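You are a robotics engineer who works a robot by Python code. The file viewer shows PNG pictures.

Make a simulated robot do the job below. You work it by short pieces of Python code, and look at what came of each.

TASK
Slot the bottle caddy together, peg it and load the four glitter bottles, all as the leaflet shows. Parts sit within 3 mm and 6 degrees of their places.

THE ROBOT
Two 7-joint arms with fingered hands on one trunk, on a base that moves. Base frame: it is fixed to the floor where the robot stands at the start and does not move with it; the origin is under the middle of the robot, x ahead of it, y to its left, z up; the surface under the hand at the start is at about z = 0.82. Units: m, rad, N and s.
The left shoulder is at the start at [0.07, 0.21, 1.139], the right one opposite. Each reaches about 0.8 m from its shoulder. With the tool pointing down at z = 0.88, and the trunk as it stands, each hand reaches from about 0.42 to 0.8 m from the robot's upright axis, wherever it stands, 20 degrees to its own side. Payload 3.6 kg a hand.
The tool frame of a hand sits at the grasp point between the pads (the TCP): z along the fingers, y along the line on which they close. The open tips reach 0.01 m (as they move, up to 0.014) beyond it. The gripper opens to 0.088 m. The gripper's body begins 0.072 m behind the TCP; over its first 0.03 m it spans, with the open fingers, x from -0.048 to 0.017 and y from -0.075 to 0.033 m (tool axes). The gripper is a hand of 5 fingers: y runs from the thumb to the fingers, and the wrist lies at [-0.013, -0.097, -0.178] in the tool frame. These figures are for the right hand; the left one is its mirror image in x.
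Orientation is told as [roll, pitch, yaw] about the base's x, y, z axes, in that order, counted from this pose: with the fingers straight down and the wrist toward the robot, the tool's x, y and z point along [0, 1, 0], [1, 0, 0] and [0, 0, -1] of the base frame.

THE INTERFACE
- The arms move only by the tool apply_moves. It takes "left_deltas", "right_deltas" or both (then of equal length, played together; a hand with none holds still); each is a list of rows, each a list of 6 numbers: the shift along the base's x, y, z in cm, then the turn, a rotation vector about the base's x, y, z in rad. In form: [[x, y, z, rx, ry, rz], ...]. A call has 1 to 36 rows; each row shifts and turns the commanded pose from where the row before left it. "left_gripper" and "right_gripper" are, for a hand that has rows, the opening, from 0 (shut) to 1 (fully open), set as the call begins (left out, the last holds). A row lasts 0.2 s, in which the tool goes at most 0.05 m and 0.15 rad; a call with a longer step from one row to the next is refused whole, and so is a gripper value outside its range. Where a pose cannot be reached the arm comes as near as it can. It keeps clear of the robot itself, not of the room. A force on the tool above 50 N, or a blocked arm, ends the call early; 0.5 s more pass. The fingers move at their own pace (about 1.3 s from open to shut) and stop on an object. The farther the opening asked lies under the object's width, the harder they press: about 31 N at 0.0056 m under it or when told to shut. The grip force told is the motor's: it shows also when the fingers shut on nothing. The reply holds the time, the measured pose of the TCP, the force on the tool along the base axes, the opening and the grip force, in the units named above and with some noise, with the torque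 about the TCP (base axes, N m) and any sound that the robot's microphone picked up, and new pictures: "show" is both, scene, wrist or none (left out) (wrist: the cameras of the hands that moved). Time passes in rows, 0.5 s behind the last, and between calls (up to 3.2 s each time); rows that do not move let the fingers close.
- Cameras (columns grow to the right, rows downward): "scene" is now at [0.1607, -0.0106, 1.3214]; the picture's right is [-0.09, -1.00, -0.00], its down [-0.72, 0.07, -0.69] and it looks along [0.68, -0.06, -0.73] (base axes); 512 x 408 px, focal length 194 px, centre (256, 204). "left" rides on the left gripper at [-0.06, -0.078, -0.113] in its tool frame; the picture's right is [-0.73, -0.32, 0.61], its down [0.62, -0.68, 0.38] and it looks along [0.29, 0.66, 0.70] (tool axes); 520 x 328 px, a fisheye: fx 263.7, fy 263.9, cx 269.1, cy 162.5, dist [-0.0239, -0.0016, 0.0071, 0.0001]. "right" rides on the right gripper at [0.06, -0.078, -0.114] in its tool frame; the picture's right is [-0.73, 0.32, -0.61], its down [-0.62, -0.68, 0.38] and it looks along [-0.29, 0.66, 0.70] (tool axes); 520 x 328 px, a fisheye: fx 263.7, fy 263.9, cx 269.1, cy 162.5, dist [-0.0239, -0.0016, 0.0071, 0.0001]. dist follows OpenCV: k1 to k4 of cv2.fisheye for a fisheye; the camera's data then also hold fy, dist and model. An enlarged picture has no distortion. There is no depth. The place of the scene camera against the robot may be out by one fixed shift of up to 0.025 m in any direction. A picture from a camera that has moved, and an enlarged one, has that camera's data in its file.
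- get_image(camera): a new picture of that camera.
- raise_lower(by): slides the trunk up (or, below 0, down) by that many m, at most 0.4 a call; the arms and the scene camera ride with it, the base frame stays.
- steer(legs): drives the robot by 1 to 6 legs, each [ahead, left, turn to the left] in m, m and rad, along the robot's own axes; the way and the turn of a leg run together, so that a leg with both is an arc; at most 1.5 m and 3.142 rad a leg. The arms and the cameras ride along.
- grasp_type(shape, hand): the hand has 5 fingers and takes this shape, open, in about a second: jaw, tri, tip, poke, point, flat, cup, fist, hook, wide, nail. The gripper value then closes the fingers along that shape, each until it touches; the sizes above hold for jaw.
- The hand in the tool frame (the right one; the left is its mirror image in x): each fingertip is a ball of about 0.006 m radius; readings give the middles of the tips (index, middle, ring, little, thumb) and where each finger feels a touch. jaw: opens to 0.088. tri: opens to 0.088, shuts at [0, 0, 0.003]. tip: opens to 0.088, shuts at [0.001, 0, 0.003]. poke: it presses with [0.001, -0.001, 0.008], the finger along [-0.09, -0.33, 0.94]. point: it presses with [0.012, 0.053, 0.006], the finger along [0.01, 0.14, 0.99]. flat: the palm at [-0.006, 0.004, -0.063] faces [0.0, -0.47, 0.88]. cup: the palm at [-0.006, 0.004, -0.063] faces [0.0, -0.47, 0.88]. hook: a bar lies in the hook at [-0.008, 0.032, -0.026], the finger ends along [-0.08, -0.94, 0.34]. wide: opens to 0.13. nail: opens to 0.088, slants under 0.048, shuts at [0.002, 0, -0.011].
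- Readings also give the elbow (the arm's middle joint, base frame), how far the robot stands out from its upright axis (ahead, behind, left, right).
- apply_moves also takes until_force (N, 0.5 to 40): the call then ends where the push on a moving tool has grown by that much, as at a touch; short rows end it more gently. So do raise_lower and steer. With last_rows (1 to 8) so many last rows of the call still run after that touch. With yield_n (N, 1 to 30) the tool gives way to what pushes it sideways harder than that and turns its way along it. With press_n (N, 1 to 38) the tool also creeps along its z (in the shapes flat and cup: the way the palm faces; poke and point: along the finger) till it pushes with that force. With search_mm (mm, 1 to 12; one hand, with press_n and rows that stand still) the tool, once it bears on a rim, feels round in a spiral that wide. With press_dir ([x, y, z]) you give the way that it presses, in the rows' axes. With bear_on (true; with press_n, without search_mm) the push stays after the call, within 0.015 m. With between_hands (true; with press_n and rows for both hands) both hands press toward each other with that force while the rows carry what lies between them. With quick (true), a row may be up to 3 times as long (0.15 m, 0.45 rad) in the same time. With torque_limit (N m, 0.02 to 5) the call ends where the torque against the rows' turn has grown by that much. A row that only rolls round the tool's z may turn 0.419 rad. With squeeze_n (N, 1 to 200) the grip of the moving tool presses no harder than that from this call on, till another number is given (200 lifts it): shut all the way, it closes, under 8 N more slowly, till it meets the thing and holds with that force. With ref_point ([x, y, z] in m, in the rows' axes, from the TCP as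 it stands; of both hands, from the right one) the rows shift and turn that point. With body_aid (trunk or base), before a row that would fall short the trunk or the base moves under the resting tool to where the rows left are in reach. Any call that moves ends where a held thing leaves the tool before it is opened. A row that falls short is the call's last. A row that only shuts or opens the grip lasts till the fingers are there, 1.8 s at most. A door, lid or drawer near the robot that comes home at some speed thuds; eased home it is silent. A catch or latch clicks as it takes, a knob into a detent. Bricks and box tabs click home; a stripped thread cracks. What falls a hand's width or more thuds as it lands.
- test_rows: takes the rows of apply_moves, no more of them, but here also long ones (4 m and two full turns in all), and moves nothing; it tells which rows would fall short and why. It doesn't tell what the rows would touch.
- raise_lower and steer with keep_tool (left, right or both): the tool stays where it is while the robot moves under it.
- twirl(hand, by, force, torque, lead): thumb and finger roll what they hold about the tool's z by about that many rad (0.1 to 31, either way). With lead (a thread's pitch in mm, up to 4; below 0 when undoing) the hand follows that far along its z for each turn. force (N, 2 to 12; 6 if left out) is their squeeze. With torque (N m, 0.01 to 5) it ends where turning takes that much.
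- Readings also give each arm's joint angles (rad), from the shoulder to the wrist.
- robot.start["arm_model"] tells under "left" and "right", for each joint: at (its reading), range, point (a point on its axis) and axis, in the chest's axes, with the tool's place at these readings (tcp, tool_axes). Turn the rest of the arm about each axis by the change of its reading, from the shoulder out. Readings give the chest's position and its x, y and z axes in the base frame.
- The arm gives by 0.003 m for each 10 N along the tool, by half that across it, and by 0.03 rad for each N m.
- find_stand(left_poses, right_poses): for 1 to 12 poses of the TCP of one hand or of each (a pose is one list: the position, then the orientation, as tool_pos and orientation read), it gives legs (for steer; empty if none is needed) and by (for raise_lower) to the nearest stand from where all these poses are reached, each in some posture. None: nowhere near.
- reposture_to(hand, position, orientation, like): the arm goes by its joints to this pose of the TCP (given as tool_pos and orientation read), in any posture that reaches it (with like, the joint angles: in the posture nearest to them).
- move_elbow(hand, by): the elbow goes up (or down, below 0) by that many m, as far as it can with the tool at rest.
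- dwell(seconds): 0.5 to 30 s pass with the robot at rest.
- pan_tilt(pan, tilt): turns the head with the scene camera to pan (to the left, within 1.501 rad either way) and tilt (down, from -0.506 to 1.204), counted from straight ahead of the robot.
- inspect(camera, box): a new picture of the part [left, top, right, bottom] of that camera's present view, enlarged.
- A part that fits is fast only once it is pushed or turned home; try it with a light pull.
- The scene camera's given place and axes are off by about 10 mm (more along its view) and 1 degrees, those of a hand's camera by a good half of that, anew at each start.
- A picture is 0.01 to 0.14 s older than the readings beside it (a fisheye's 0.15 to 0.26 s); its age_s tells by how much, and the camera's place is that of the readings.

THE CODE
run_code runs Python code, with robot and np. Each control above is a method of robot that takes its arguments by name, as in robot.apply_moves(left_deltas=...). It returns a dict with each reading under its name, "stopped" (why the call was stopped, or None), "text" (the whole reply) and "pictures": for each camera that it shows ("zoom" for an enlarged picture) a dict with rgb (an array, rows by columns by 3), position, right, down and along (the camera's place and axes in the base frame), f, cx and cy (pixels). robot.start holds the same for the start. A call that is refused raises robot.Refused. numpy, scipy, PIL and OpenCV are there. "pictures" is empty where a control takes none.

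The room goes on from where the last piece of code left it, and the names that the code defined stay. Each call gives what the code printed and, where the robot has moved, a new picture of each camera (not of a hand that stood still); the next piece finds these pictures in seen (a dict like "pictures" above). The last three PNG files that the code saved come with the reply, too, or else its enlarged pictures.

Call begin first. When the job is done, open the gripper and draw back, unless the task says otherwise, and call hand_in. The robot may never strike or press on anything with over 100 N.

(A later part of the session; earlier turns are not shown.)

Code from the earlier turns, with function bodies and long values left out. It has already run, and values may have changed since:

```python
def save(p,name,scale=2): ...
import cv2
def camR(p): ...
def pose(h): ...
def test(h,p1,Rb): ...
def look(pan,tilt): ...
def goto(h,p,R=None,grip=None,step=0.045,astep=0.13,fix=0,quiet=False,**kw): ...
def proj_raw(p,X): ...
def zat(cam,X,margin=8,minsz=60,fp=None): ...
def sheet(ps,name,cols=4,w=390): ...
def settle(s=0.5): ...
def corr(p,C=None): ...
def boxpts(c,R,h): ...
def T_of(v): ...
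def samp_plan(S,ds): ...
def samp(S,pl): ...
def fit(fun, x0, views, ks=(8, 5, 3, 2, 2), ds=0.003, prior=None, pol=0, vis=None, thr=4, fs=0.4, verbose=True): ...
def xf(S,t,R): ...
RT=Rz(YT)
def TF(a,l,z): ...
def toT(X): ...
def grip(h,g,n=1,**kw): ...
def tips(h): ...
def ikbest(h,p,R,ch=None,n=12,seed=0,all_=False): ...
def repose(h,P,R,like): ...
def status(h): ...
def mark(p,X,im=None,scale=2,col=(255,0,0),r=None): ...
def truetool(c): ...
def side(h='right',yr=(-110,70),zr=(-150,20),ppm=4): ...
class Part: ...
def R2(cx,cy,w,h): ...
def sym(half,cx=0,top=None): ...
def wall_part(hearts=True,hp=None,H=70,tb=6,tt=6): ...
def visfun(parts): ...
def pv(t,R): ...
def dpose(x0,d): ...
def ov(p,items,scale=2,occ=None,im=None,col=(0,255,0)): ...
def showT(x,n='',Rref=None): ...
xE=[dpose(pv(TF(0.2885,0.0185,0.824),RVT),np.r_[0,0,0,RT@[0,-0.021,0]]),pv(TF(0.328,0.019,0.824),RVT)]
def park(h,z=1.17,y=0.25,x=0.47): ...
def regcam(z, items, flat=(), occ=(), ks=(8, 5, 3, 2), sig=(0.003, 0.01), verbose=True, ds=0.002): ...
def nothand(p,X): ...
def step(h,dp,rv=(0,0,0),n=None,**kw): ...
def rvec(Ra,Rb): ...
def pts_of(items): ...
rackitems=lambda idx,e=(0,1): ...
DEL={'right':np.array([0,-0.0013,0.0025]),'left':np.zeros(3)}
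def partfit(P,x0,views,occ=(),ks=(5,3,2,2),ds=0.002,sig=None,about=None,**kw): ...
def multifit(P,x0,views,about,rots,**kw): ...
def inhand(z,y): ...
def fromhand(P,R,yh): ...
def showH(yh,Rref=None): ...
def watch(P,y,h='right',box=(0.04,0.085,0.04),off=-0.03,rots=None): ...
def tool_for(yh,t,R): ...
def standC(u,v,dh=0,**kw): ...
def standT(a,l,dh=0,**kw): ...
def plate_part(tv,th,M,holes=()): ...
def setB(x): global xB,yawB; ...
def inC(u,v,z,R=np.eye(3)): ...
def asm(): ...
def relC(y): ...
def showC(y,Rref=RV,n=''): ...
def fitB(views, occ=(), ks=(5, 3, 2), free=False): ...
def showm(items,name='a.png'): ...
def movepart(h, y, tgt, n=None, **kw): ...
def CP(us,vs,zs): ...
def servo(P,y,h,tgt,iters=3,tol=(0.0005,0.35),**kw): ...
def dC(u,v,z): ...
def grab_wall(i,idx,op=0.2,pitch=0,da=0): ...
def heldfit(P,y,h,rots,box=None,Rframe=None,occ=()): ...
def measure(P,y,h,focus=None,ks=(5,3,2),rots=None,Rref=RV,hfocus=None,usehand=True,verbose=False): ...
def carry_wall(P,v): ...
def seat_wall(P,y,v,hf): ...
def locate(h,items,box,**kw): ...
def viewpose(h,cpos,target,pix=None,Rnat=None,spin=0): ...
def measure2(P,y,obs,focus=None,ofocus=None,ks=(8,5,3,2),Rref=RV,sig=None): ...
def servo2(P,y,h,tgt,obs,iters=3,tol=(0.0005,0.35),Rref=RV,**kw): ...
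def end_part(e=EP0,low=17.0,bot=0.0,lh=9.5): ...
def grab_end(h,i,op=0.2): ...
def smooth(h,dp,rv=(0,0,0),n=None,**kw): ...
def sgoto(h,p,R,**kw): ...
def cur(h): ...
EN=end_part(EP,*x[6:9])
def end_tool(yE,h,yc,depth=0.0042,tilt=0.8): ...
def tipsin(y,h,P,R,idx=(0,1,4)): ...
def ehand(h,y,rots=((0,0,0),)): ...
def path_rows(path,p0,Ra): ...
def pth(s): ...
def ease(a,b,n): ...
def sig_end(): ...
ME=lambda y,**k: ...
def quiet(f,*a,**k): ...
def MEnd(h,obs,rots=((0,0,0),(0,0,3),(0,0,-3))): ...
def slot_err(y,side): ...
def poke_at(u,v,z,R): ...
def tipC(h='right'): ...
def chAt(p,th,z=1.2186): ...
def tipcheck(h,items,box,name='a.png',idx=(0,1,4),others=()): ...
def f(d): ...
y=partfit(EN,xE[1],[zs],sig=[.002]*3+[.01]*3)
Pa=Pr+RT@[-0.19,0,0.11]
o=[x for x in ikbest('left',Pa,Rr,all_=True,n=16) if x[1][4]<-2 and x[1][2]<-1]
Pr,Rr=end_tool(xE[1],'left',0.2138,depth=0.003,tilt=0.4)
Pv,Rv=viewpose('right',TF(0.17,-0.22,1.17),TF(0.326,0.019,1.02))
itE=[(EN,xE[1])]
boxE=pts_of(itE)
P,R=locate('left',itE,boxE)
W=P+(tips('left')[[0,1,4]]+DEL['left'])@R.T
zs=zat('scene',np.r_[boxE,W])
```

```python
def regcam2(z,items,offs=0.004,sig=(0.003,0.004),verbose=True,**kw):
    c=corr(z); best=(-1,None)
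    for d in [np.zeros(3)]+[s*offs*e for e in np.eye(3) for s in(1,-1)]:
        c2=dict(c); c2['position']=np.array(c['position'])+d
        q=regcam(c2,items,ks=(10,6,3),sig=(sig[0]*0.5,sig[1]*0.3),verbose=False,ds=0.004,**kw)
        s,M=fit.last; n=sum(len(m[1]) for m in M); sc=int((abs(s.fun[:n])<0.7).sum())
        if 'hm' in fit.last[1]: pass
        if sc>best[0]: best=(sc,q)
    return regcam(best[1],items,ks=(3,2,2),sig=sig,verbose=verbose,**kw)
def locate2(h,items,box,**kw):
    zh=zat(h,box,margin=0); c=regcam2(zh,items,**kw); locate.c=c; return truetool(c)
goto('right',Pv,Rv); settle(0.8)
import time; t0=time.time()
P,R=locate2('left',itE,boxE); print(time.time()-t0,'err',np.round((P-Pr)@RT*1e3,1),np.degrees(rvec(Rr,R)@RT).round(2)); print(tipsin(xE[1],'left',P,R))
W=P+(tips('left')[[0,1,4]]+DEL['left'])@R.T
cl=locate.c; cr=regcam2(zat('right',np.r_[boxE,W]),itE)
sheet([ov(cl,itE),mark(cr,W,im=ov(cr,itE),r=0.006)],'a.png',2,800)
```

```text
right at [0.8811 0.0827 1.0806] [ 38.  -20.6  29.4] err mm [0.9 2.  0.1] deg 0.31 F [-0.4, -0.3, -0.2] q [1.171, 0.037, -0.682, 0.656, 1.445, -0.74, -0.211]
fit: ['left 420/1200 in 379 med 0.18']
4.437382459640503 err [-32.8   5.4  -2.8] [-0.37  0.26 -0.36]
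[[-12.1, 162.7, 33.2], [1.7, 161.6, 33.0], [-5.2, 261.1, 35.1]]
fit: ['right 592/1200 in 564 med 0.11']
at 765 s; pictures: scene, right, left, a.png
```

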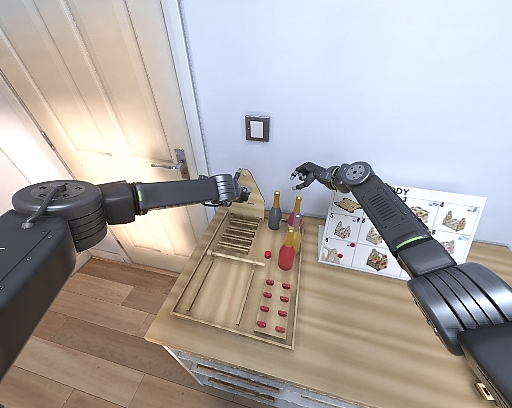

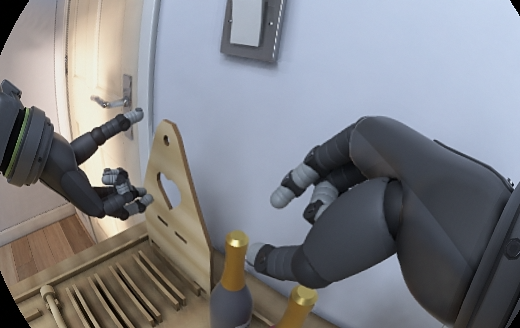

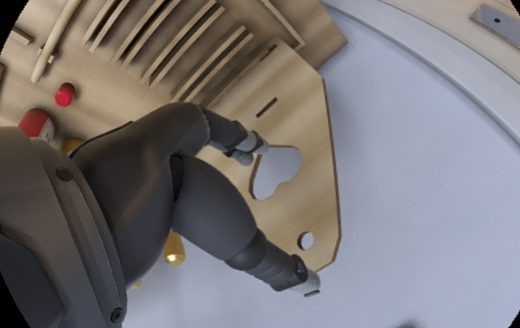

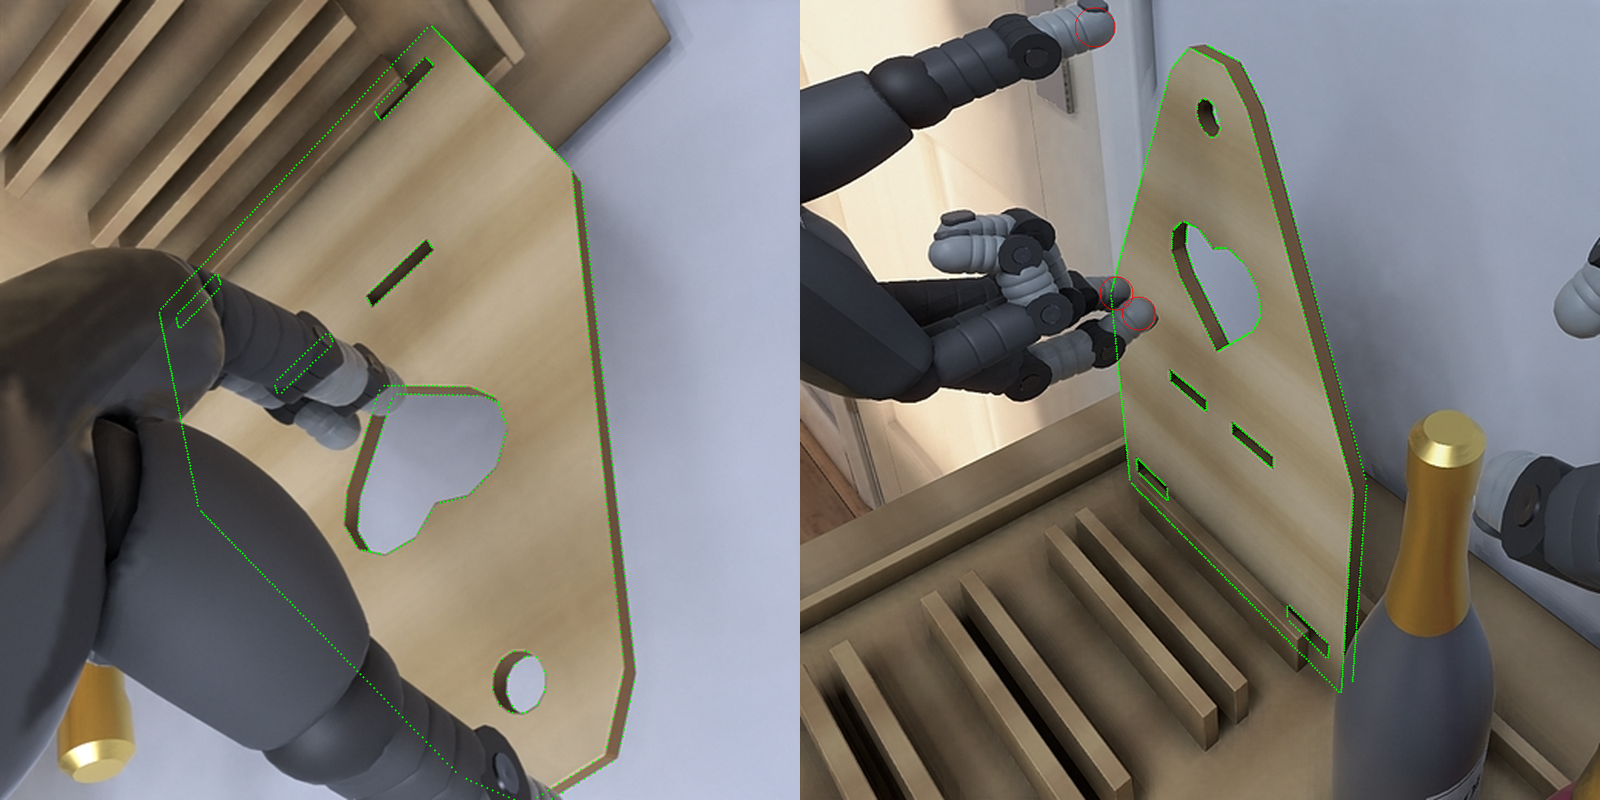

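```python
def lcheck():
    settle(0.8)
    P,R=locate2('left',itE,boxE); print('err',np.round((P-Pr)@RT*1e3,1),np.degrees(rvec(Rr,R)@RT).round(2)); print(tipsin(xE[1],'left',P,R)); return P,R
step('left',Pr+RT@[-0.014,0,0]-P,rvec(R,Rr),n=4); P,R=lcheck()
r=step('left',Pr-P,n=5,until_force=3); print(r['stopped']); P,R=lcheck(); status('left')
W=P+(tips('left')[[0,1,4]]+DEL['left'])@R.T
cl=locate.c; cr=regcam2(zat('right',np.r_[boxE,W]),itE)
sheet([ov(cl,itE),mark(cr,W,im=ov(cr,itE),r=0.006)],'a.png',2,800)
```

```text
fit: ['left 410/1200 in 371 med 0.18']
err [-13.4  -1.6   0.7] [ 0.23 -0.12  0.25]
[[-5.8, 166.4, 13.5], [8.0, 165.1, 13.1], [2.1, 264.6, 15.9]]
None
fit: ['left 429/1200 in 315 med 0.41']
err [ 0.9 -0.8 -0.3] [ 0.44  0.69 -0.26]
[[-6.7, 165.3, -0.2], [7.1, 164.0, -0.4], [1.5, 263.6, 1.0]]
left pos [0.9001 0.2709 1.0417] ori [-145.8   89.4   43.4] F [0.02, -0.05, -0.03] T [0.04, 0.01, -0.02] gap 0.0812 grip 0.0 touch None
fit: ['right 522/1200 in 493 med 0.13']
at 779 s; pictures: scene, left, a.png
```

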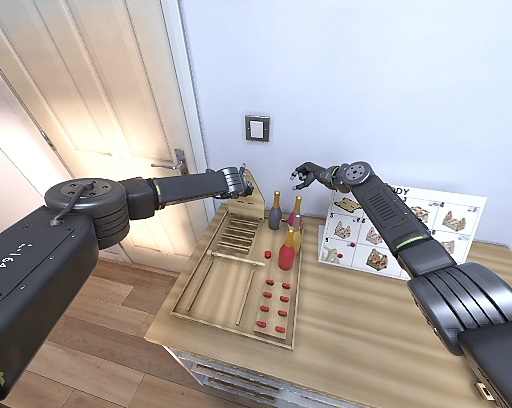

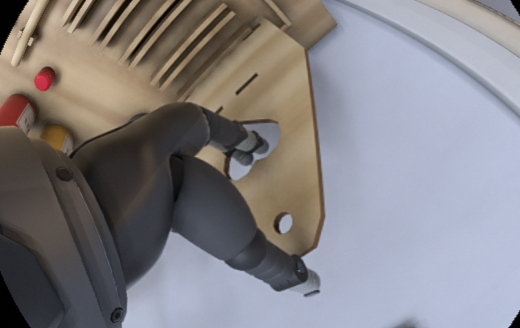

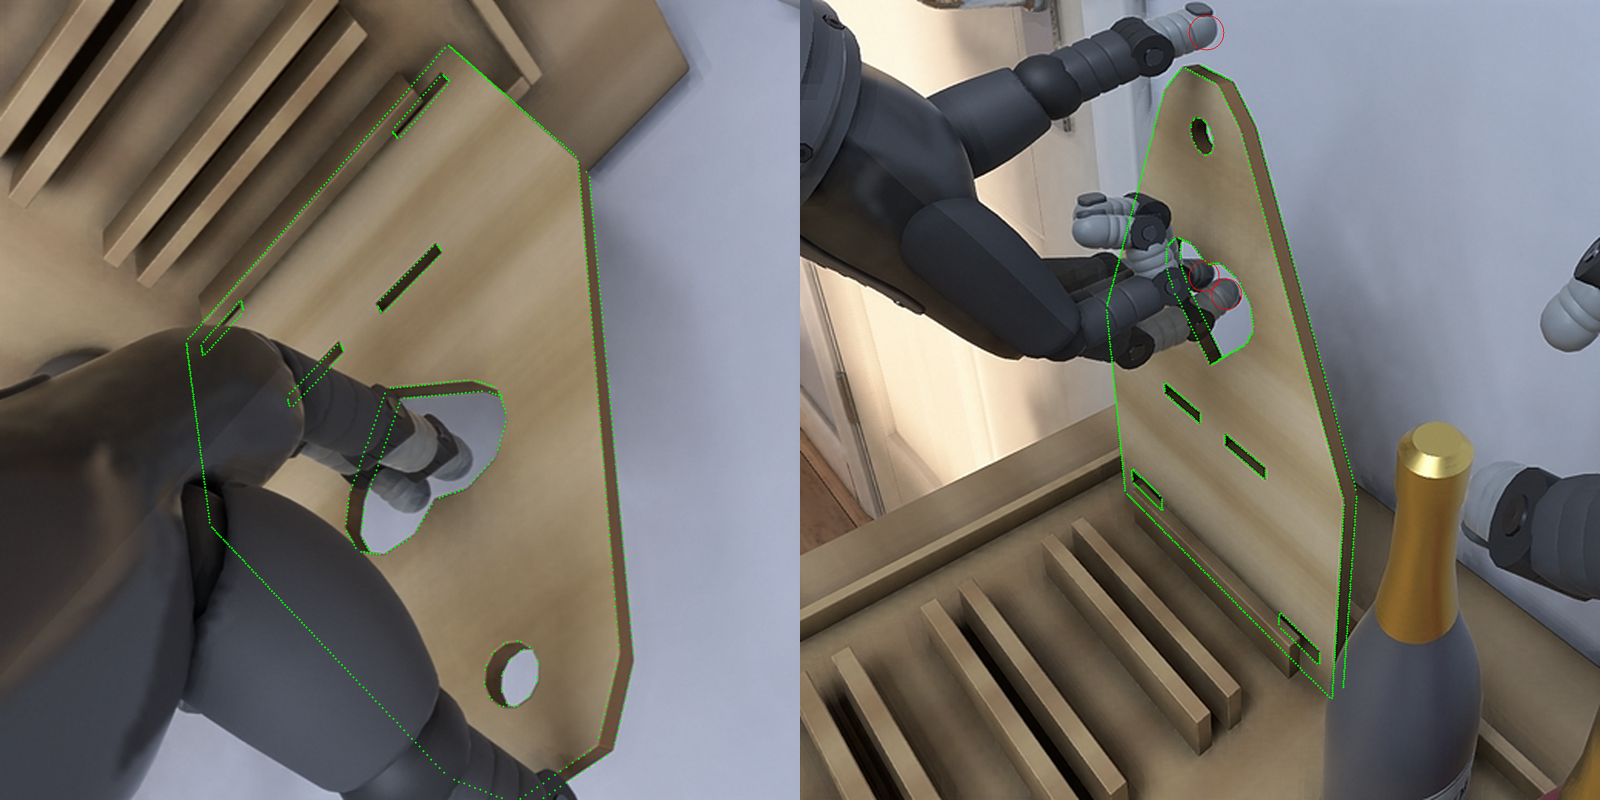

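```python
r=grip('left',0.0,n=4,squeeze_n=9); settle(1.0); status('left'); print(tips('left'))
y=ehand('left',xE[1]); zr=zat('right',boxE)
sheet([ov(ehand.z,[(EN,y)]),zr],'a.png',2,800)
```

```text
>> stopped in row 4 (left hand): the held thing left the tool; the commanded pose is now the measured one
left pos [0.9001 0.271  1.0417] ori [-145.8   89.4   43.4] F [0.03, 0.08, 0.14] T [0.01, 0.01, 0.06] gap 0.0216 grip 0.0 touch None
[[-0.0071  0.0187  0.0024]
 [ 0.0081  0.0138  0.0029]
 [ 0.0217 -0.0061 -0.0466]
 [ 0.03   -0.0069 -0.0519]
 [-0.0013 -0.0151  0.0019]]
fit: ['left 354/1200 in 332 med 0.16']
in hand [  3.8 214.    4.2] [-3.74  0.28 -0.2 ]
tips in panel [[-7.2, 195.2, 11.5], [8.0, 200.1, 11.3], [-1.3, 228.9, 14.2]]
at 785 s; pictures: scene, left, a.png
```

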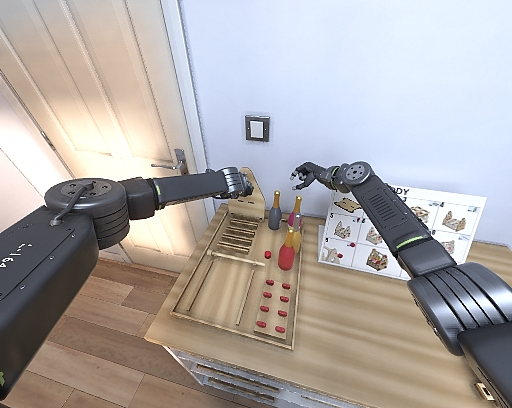

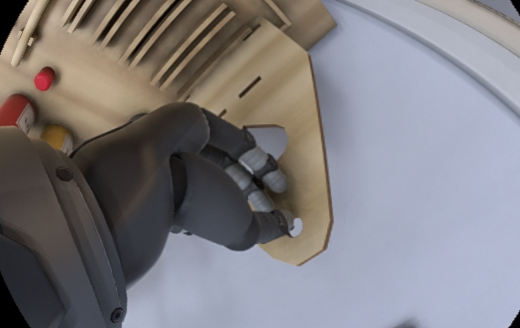

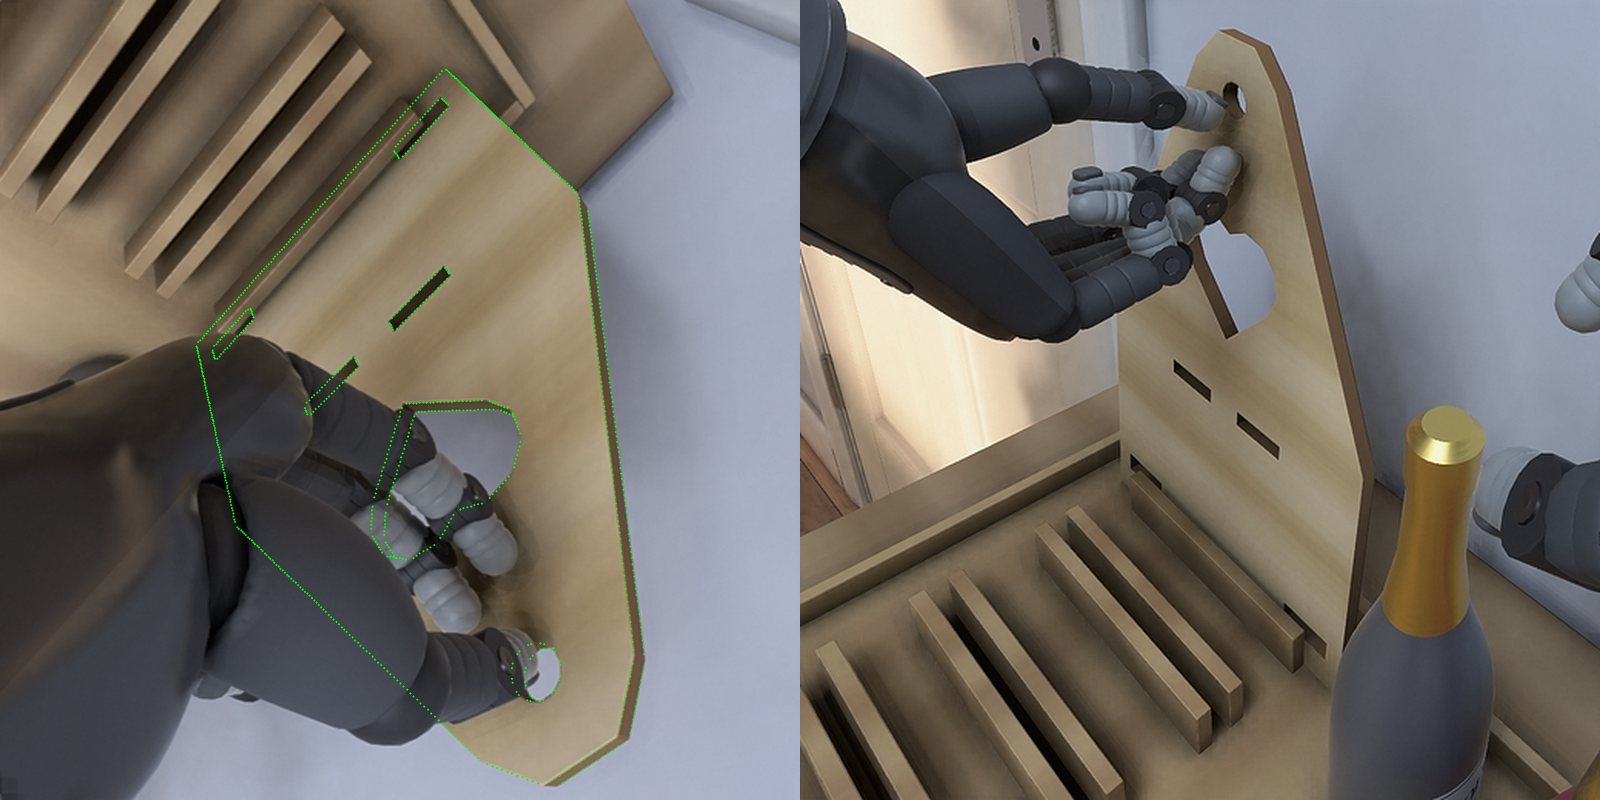

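```python
step('left',RT@[-0.008,0,0],n=2); grip('left',1.0,n=5); settle(0.6)
zs=zat('scene',boxE); zr=zat('right',boxE)
dcr=(np.array(cr['position'])-np.array(corr(zr)['position']))
y0=partfit(EN,dpose(xE[1],np.r_[0,0,0,RT@[0,np.radians(3.2),0]]),[zs],ks=(8,5,3,2),sig=[.002]*3+[.02]*3)
print(toT(T_of(y0)[0]),np.degrees(rvec(T_of(xE[1])[1],T_of(y0)[1])@RT))
itE=[(EN,y0)]; boxE=pts_of(itE)
Pr,Rr=end_tool(y0,'left',0.2138,depth=0.006,tilt=0.0)
P,R=lcheck(); cr=regcam2(zr,itE); W=P+(tips('left')[[0,1,4]]+DEL['left'])@R.T
sheet([ov(zs,itE),ov(locate.c,itE),mark(cr,W,im=ov(cr,itE),r=0.006)],'a.png',2,800)
```

```text
fit: ['scene 515/1200 in 458 med 0.17']
[0.327  0.0188 0.825 ] [0.038  3.1976 0.1094]
fit: ['left 400/1200 in 288 med 0.44']
err [-20.7  -0.4   0. ] [ 0.45 -2.36 -0.01]
[[-6.7, 164.0, 8.1], [7.9, 162.5, 5.9], [0.8, 262.3, 6.9]]
fit: ['right 537/1200 in 507 med 0.13']
at 797 s; pictures: scene, left, a.png
```

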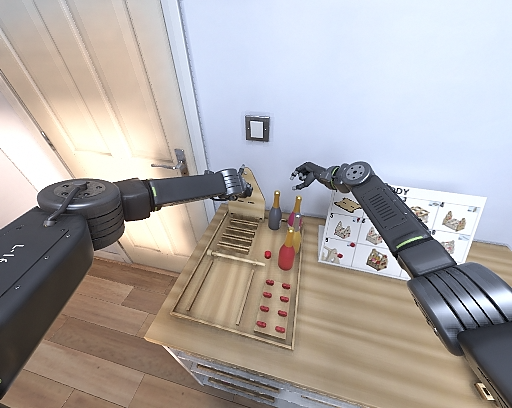

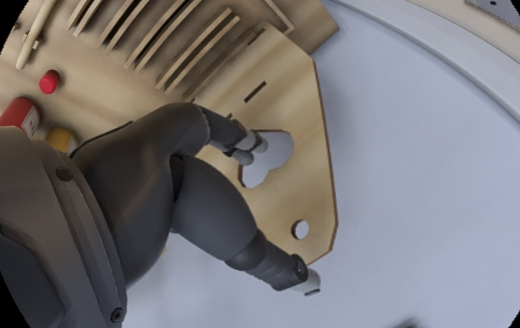

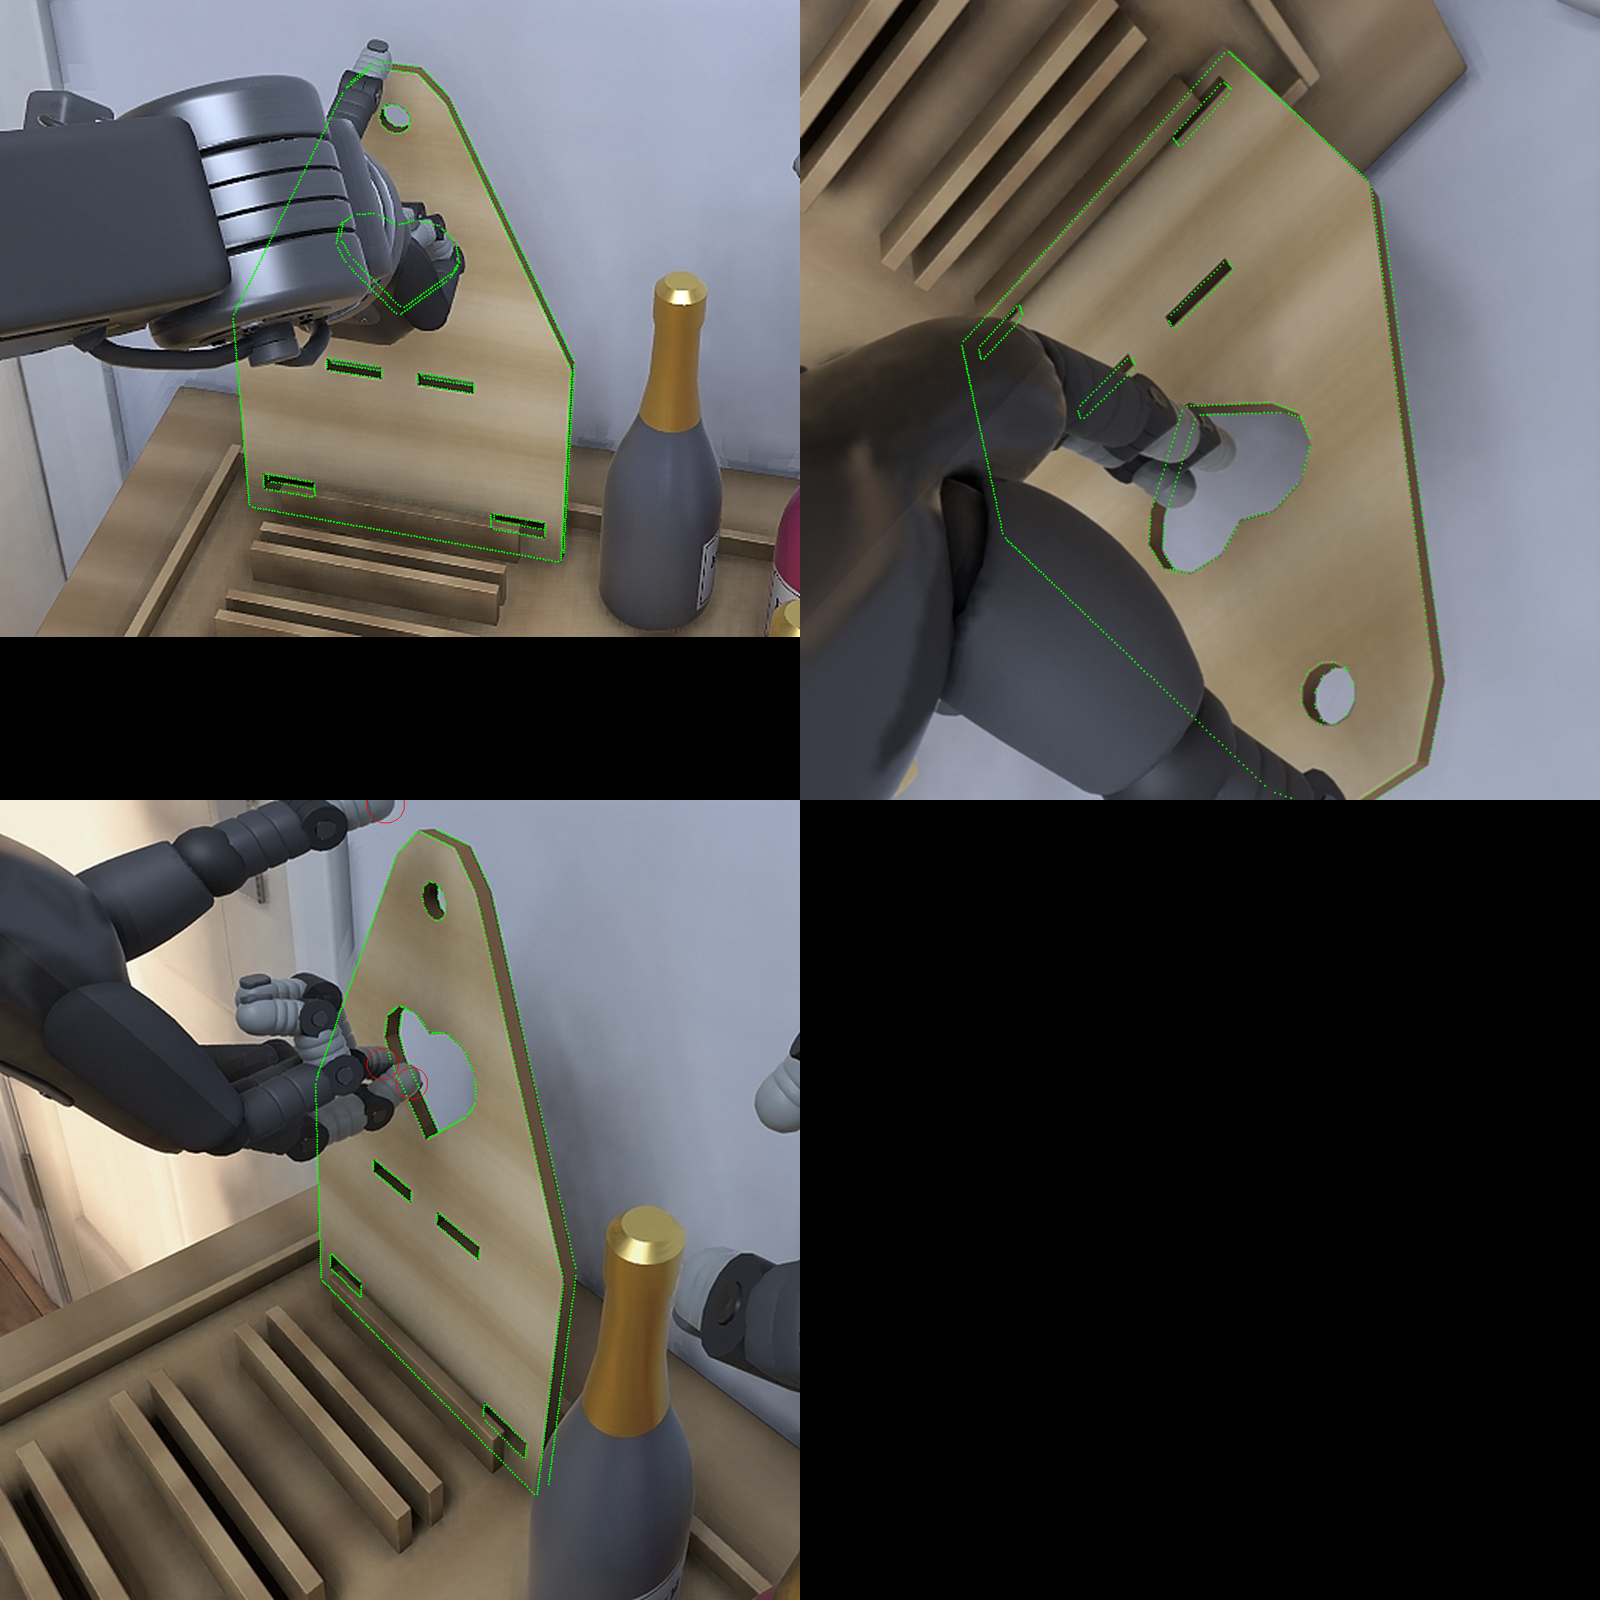

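```python
LASTC={'left':np.zeros(3),'right':np.zeros(3)}
def regcam2(z,items,offs=0.003,sig=(0.003,0.01),verbose=True,good=0.85,**kw):
    c=corr(z); h=c['cam']; nothand(c,np.zeros((1,3))); res_=[]
    starts=[LASTC[h]]+[LASTC[h]+s*offs*e for e in np.eye(3) for s in(1,-1)]+[np.zeros(3)]+[s*2*offs*e for e in np.eye(3) for s in(1,-1)]
    for k,d in enumerate(starts):
        c2=dict(c); c2['position']=np.array(c['position'])+d
        q=regcam(c2,items,ks=(8,4) if k%2==0 else (5,3),sig=(0.0015,0.002),verbose=False,ds=0.004,**kw)
        q=regcam(q,items,ks=(3,2),sig=sig,verbose=False,ds=0.004,**kw)
        s,M=fit.last; n=sum(len(m[1]) for m in M); sc=int((abs(s.fun[:n])<0.5).sum()); res_.append((sc,sc/max(n,1),q))
        if k>=2 and max(r[1] for r in res_ if r[0]>=0.97*max(x[0] for x in res_))>good: break
    q=max(res_,key=lambda r:r[0])[2]
    q=regcam(q,items,ks=(2,2),sig=sig,verbose=verbose,**kw); LASTC[h]=np.array(q['position'])-np.array(c['position'])
    if verbose: print('  starts',[r[0] for r in res_],'corr mm',np.round(LASTC[h]*1e3,1),'deg',np.degrees(rvec(camR(c),camR(q))).round(2))
    return q
def lcheck():
    settle(0.8)
    P,R=locate2('left',itE,boxE); print('err',np.round((P-Pr)@RT*1e3,1),np.degrees(rvec(Rr,R)@RT).round(2)); print(tipsin(itE[0][1],'left',P,R)); return P,R
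P,R=lcheck(); cr=regcam2(zat('right',np.r_[boxE,W+[0,0,0.01]]),itE); W=P+(tips('left')[[0,1,4]]+DEL['left'])@R.T
sheet([ov(locate.c,itE),mark(cr,W,im=ov(cr,itE),r=0.006)],'a.png',2,800)
```

```text
fit: ['left 284/1200 in 204 med 0.23']
  starts [84, 59, 88, 94, 49, 94, 77, 55, 77, 92, 95, 22, 84, 49] corr mm [ 1.   3.5 -3.6] deg [ 0.07 -0.3   0.76]
err [-18.8   0.5   0.6] [ 0.3  -4.14  0.93]
[[-7.6, 164.7, 14.1], [7.1, 163.4, 11.5], [-0.4, 262.7, 21.3]]
fit: ['right 548/1200 in 521 med 0.12']
  starts [260, 255, 259] corr mm [ 2.2 -0.9  1. ] deg [-0.4   0.22  0.06]
at 803 s; pictures: scene, a.png
```

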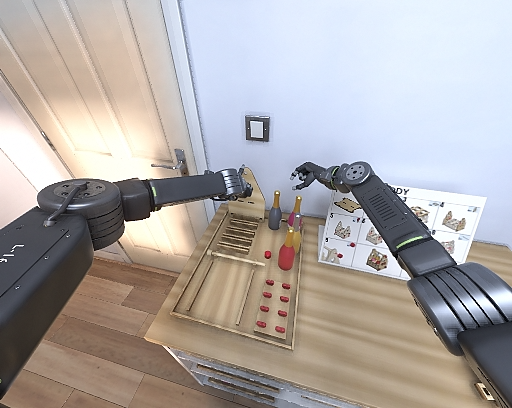

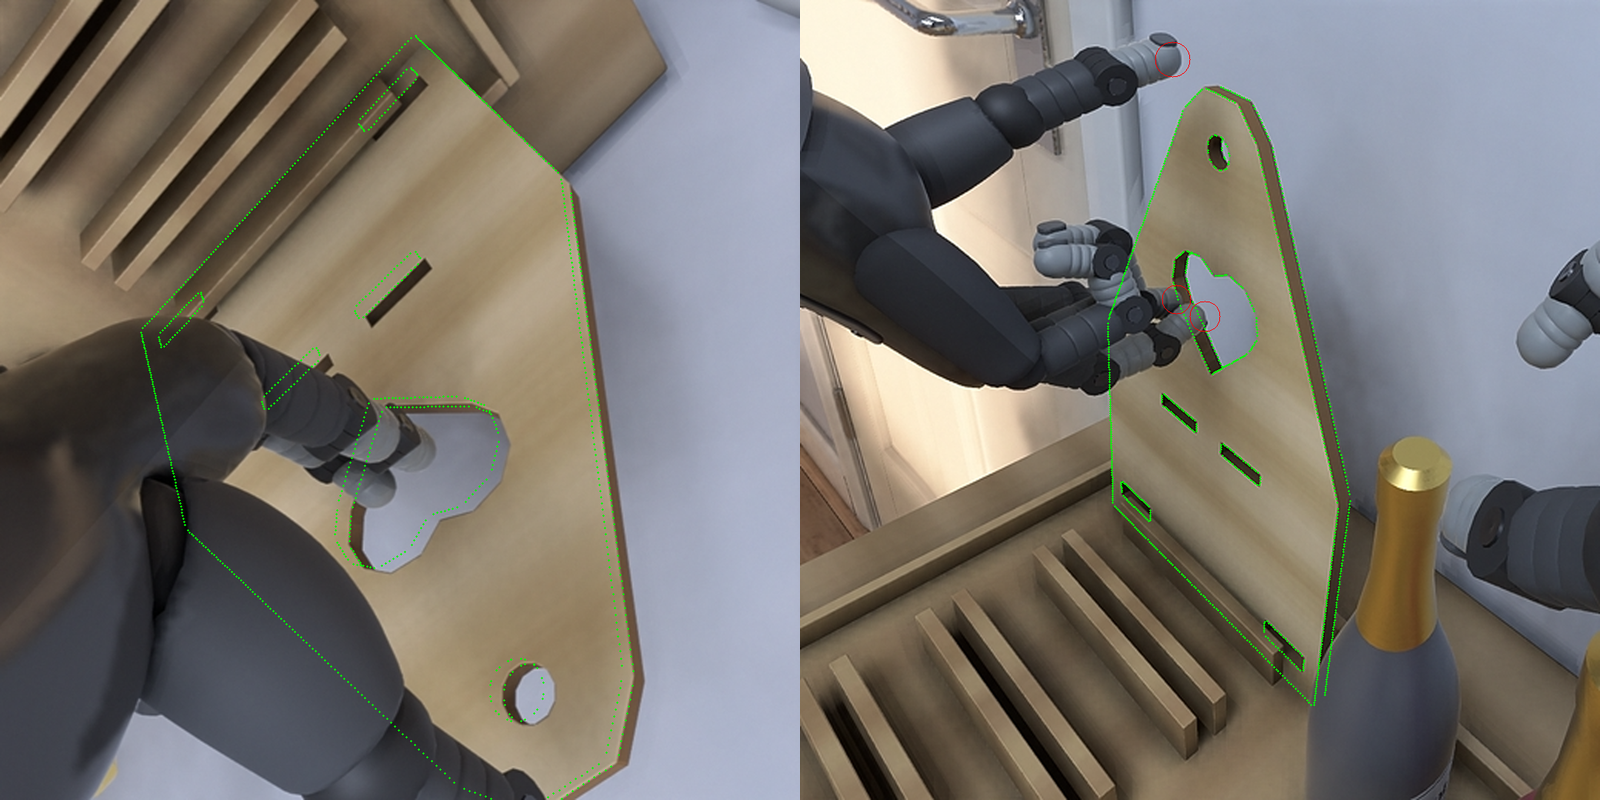

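```python
def gradmaps(p,sg):
    g=cv2.GaussianBlur(p['rgb'].astype(np.float32),(0,0),1.0)
    gx=cv2.Sobel(g,cv2.CV_32F,1,0)/8; gy=cv2.Sobel(g,cv2.CV_32F,0,1)/8
    J=np.stack([(gx*gx).sum(2),(gx*gy).sum(2),(gy*gy).sum(2)],-1); m=np.sqrt(J[...,0]+J[...,2])
    w=np.minimum(m/8,1)/np.maximum(m*m,1e-3)*(m>1.5); J*=w[...,None]
    return cv2.GaussianBlur(J,(0,0),sg)
def visible_pts(c,items,occ=(),ds=0.003,nmax=500):
    S=np.concatenate([xf(P.S,*T_of(y)) for P,y in items]); X,Tn=samp(S,samp_plan(S,ds)); C=np.array(c['position'])
    ok=(X-C)@c['along']>0.02
    for P,y in list(items)+list(occ): ok&=~P.hides(y,X,C)
    uv=proj_raw(c,X); H,W=c['rgb'].shape[:2]; ok&=(uv[:,0]>5)&(uv[:,0]<W-5)&(uv[:,1]>5)&(uv[:,1]<H-5); ok&=nothand(c,X)
    X,Tn=X[ok],Tn[ok]
    if len(X)>nmax: i=np.linspace(0,len(X)-1,nmax).astype(int); X,Tn=X[i],Tn[i]
    return X,Tn
def coarse(c,X,Tn,rng=0.008,st=0.001,top=4):
    # shift of the model (world) that best lays its edges on the picture's gradients
    uv=proj_raw(c,X); t=proj_raw(c,X+Tn*1e-4)-uv; t/=np.linalg.norm(t,axis=1)[:,None]+1e-12; n=np.c_[-t[:,1],t[:,0]]
    Jm=np.stack([(proj_raw(c,X+e*1e-4)-uv)/1e-4 for e in np.eye(3)],-1)
    ppm=np.median(np.linalg.norm(Jm,axis=(1,2)))/1.41; G=gradmaps(c,max(1.0,0.5*st*ppm)); H,W=G.shape[:2]
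    a=np.arange(-rng,rng+1e-9,st); Ds=np.stack(np.meshgrid(a,a,a,indexing='ij'),-1).reshape(-1,3)
    U=uv[None]+np.einsum('pij,dj->dpi',Jm,Ds); g=G[np.clip(U[...,1].astype(int),0,H-1),np.clip(U[...,0].astype(int),0,W-1)]
    sc=(g[...,0]*(n[:,0]**2-0.35)+2*g[...,1]*n[:,0]*n[:,1]+g[...,2]*(n[:,1]**2-0.35)).mean(1); out=[]
    for i in np.argsort(-sc)[:400]:
        if all(np.linalg.norm(Ds[i]-o[1])>2.4*st for o in out): out.append((sc[i],Ds[i]))
        if len(out)>=top: break
    return out
def regcam2(z,items,occ=(),rng=0.008,sig=(0.003,0.01),verbose=True,top=3):
    c=corr(z); h=c['cam']; X,Tn=visible_pts(c,items,occ); res_=[]
    for s0,d in coarse(c,X,Tn,rng,top=top):
        c2=dict(c); c2['position']=np.array(c['position'])-d
        q=regcam(c2,items,occ=occ,ks=(5,4,3,3,2),sig=sig,verbose=False,ds=0.004)
        s,M=fit.last; n=sum(len(m[1]) for m in M); res_.append((int((abs(s.fun[:n])<0.5).sum()),n,q))
        if res_[-1][0]>0.85*n and n>40: break
    q=max(res_,key=lambda r:r[0])[2]
    q=regcam(q,items,occ=occ,ks=(3,2,2),sig=sig,verbose=verbose); LASTC[h]=np.array(q['position'])-np.array(c['position'])
    if verbose: print('  starts',[r[:2] for r in res_],'corr mm',np.round(LASTC[h]*1e3,1),'deg',np.degrees(rvec(camR(c),camR(q))).round(2))
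    return q
t0=time.time(); P,R=locate2('left',itE,boxE); print(time.time()-t0,'err',np.round((P-Pr)@RT*1e3,1),np.degrees(rvec(Rr,R)@RT).round(2)); print(tipsin(itE[0][1],'left',P,R))
cr=regcam2(zat('right',np.r_[boxE,W+[0,0,0.01]]),itE); W=P+(tips('left')[[0,1,4]]+DEL['left'])@R.T
sheet([ov(locate.c,itE),mark(cr,W,im=ov(cr,itE),r=0.006)],'a.png',2,800)
```

```text
fit: ['left 366/1200 in 342 med 0.16']
  starts [(120, 216), (120, 215), (171, 190)] corr mm [-1.9  4.2 -3. ] deg [-0.06  0.12  0.1 ]
5.115756273269653 err [-22.8   0.2   0.4] [ 0.22 -3.7   0.26]
[[-7.2, 164.2, 18.4], [7.5, 162.9, 16.0], [-0.1, 262.2, 25.0]]
fit: ['right 535/1200 in 496 med 0.14']
  starts [(247, 275)] corr mm [ 2.3 -0.7  1.2] deg [-0.44  0.24  0.05]
at 807 s; pictures: a.png
```

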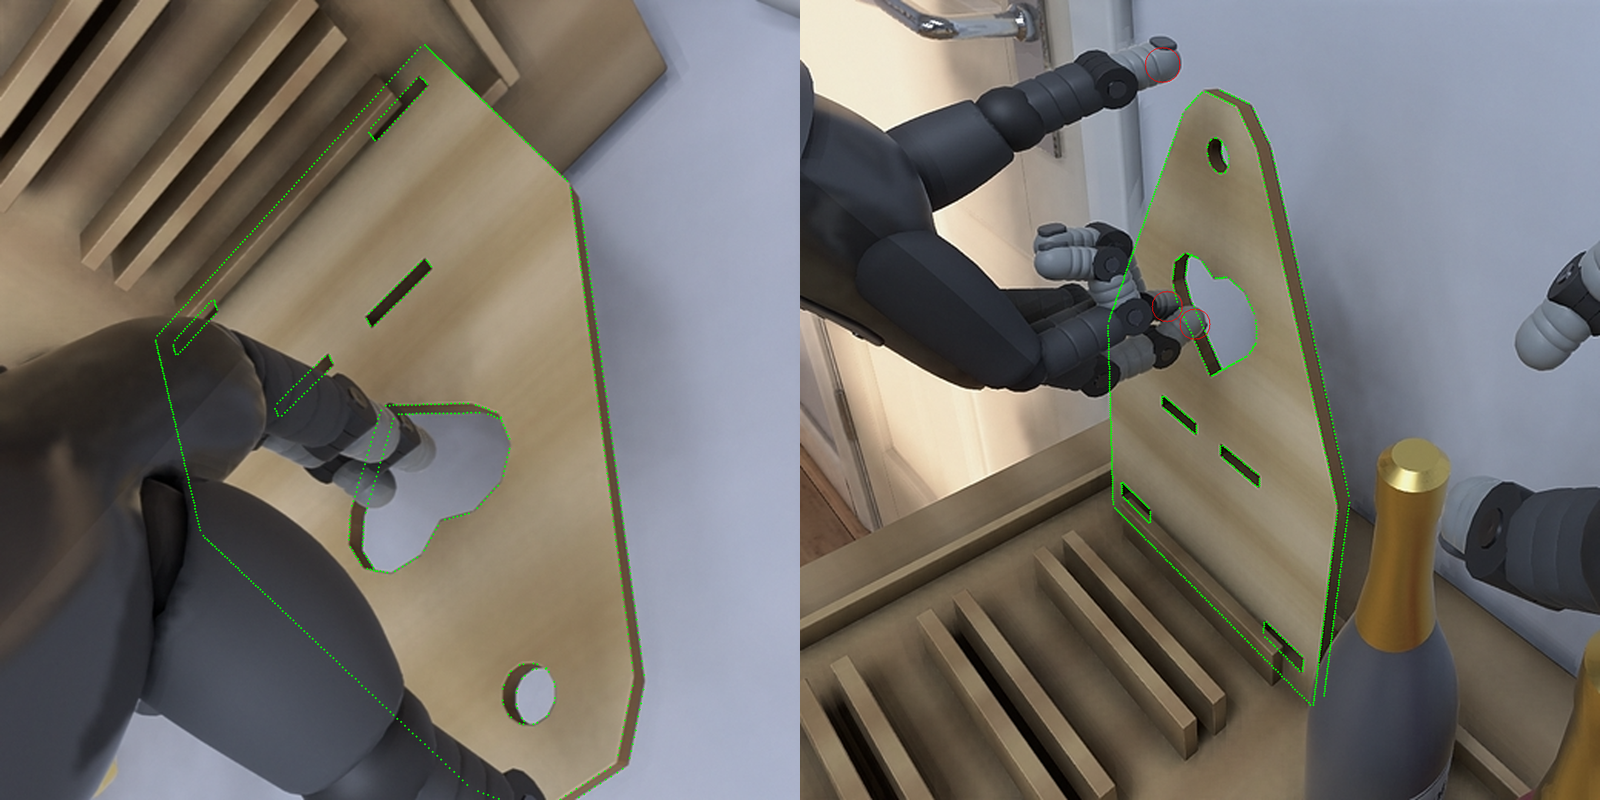

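```python
print(tips('left'))
Pr,Rr=end_tool(y0,'left',0.2138,depth=0.0055,tilt=0.3)
step('left',Pr+RT@[-0.008,0,0]-P,rvec(R,Rr),n=5); 
def lcheck():
    settle(0.8)
    P,R=locate2('left',itE,boxE,top=6); print('err',np.round((P-Pr)@RT*1e3,1),np.degrees(rvec(Rr,R)@RT).round(2)); print(tipsin(itE[0][1],'left',P,R)); return P,R
P,R=lcheck()
r=step('left',Pr-P,n=4,until_force=3); print(r['stopped']); P,R=lcheck(); status('left')
W=P+(tips('left')[[0,1,4]]+DEL['left'])@R.T
cl=locate.c; cr=regcam2(zat('right',np.r_[boxE,W+[0,0,0.01]]),itE)
sheet([ov(cl,itE),mark(cr,W,im=ov(cr,itE),r=0.006)],'a.png',2,800)
```

```text
[[-0.0068  0.0491  0.0013]
 [ 0.0079  0.0505  0.0035]
 [ 0.0217 -0.0055 -0.0463]
 [ 0.0312 -0.0069 -0.0515]
 [-0.0001 -0.0492  0.001 ]]
fit: ['left 452/1200 in 362 med 0.39']
  starts [(155, 233), (153, 233), (157, 233), (154, 233), (130, 176), (141, 164)] corr mm [ 1.   4.6 -1. ] deg [-0.01  0.69 -0.2 ]
err [-6.6 -0.8 -0.9] [-0.07  0.62 -0.09]
[[-5.9, 163.4, 6.0], [8.8, 162.0, 3.9], [0.7, 261.7, 5.8]]
None
fit: ['left 445/1200 in 374 med 0.29']
  starts [(167, 226), (167, 226), (167, 226), (167, 226), (140, 176), (135, 178)] corr mm [ 0.4  4.8 -2.6] deg [-0.01  0.61 -0.21]
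err [-0.4  0.2  0.4] [-0.11  0.41 -0.03]
[[-6.9, 165.0, -0.3], [7.8, 163.6, -2.5], [-0.4, 263.3, -0.2]]
left pos [0.9128 0.2731 1.0421] ori [   2.1   87.2 -168.7] F [0.15, 0.27, -0.27] T [-0.01, 0.0, -0.02] gap 0.0816 grip 0.0 touch None
fit: ['right 507/1200 in 466 med 0.13']
  starts [(235, 258)] corr mm [ 2.3 -1.5  0.7] deg [-0.32  0.2   0.1 ]
at 820 s; pictures: scene, left, a.png
```

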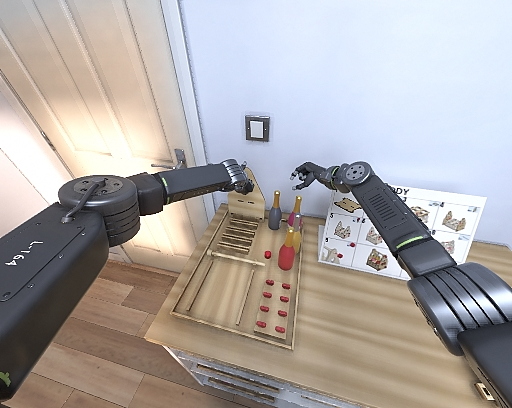

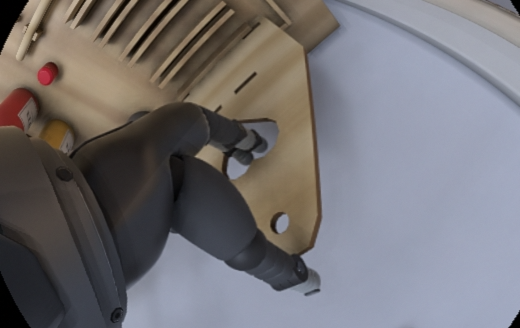

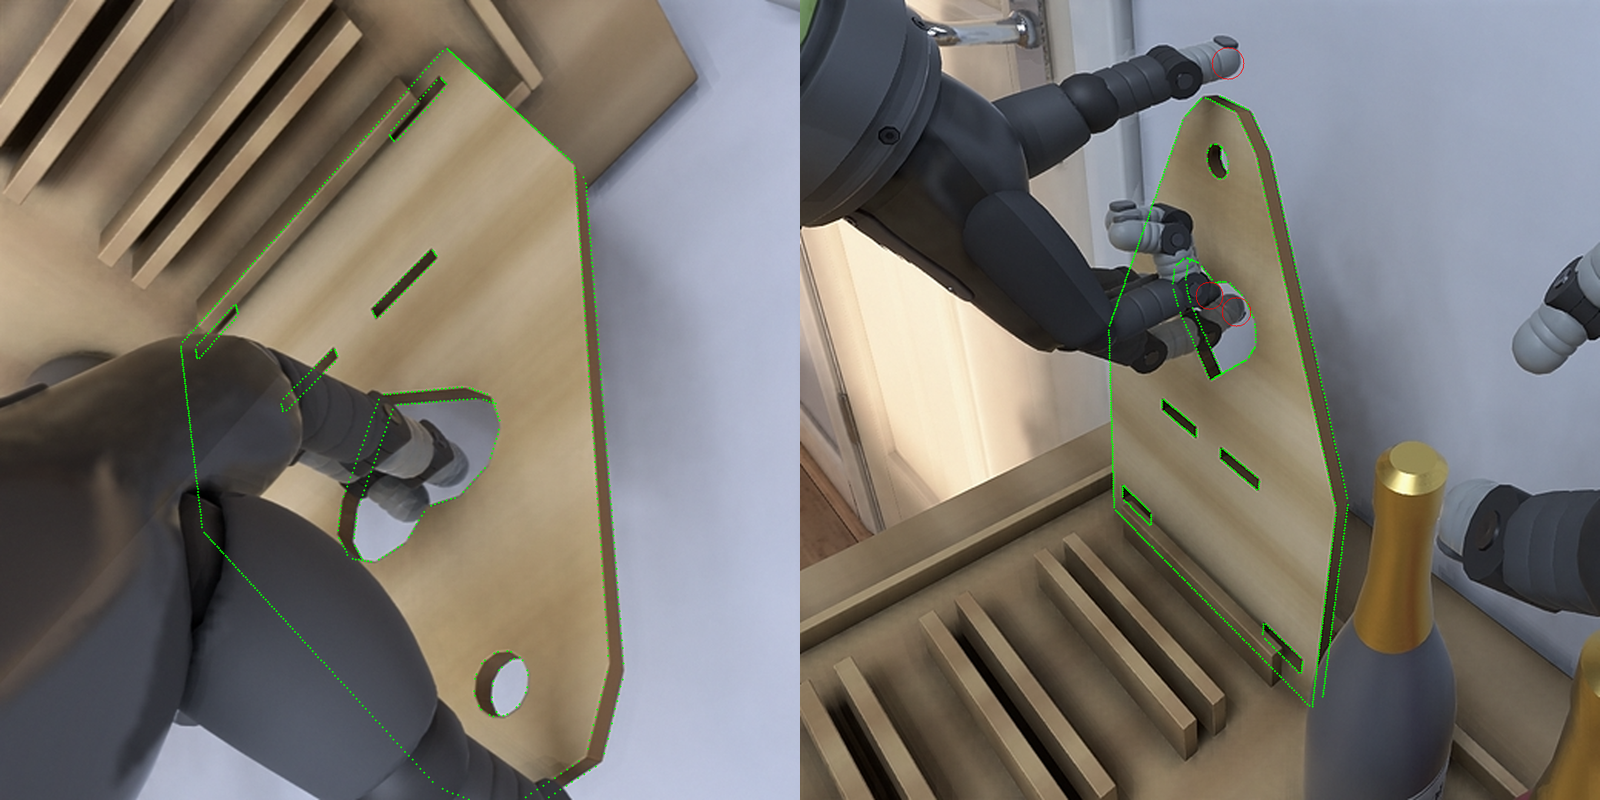

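```python
step('left',Rr[:,2]*0.002,n=2); settle(0.5)
r=grip('left',0.0,n=4,squeeze_n=5); settle(1.0); status('left'); print(tips('left'))
y=ehand('left',y0); zr=zat('right',boxpts(pose('left')[0],np.eye(3),[0.03,0.03,0.06]))
sheet([ov(ehand.z,[(EN,y)]),zr],'a.png',2,800)
```

```text
left pos [0.9145 0.2727 1.0427] ori [   1.9   87.2 -169. ] F [-0.22, 0.08, 0.69] T [-0.01, 0.03, -0.01] gap 0.0664 grip 5.7 touch [[-0.0049, 0.037, 0.0034], [0.005, 0.0382, 0.0029], None, None, [0.0, -0.0345, 0.0023]]
[[-0.0066  0.0414  0.0023]
 [ 0.008   0.0419  0.0028]
 [ 0.0209 -0.0054 -0.0532]
 [ 0.0316 -0.005  -0.0584]
 [ 0.0002 -0.0375  0.001 ]]
fit: ['left 424/1200 in 366 med 0.26']
in hand [  2.9 214.    2.7] [0.06 0.03 0.13]
tips in panel [[-6.9, 172.8, -2.8], [7.7, 172.3, -3.3], [-0.2, 251.7, -1.6]]
at 827 s; pictures: scene, left, a.png
```

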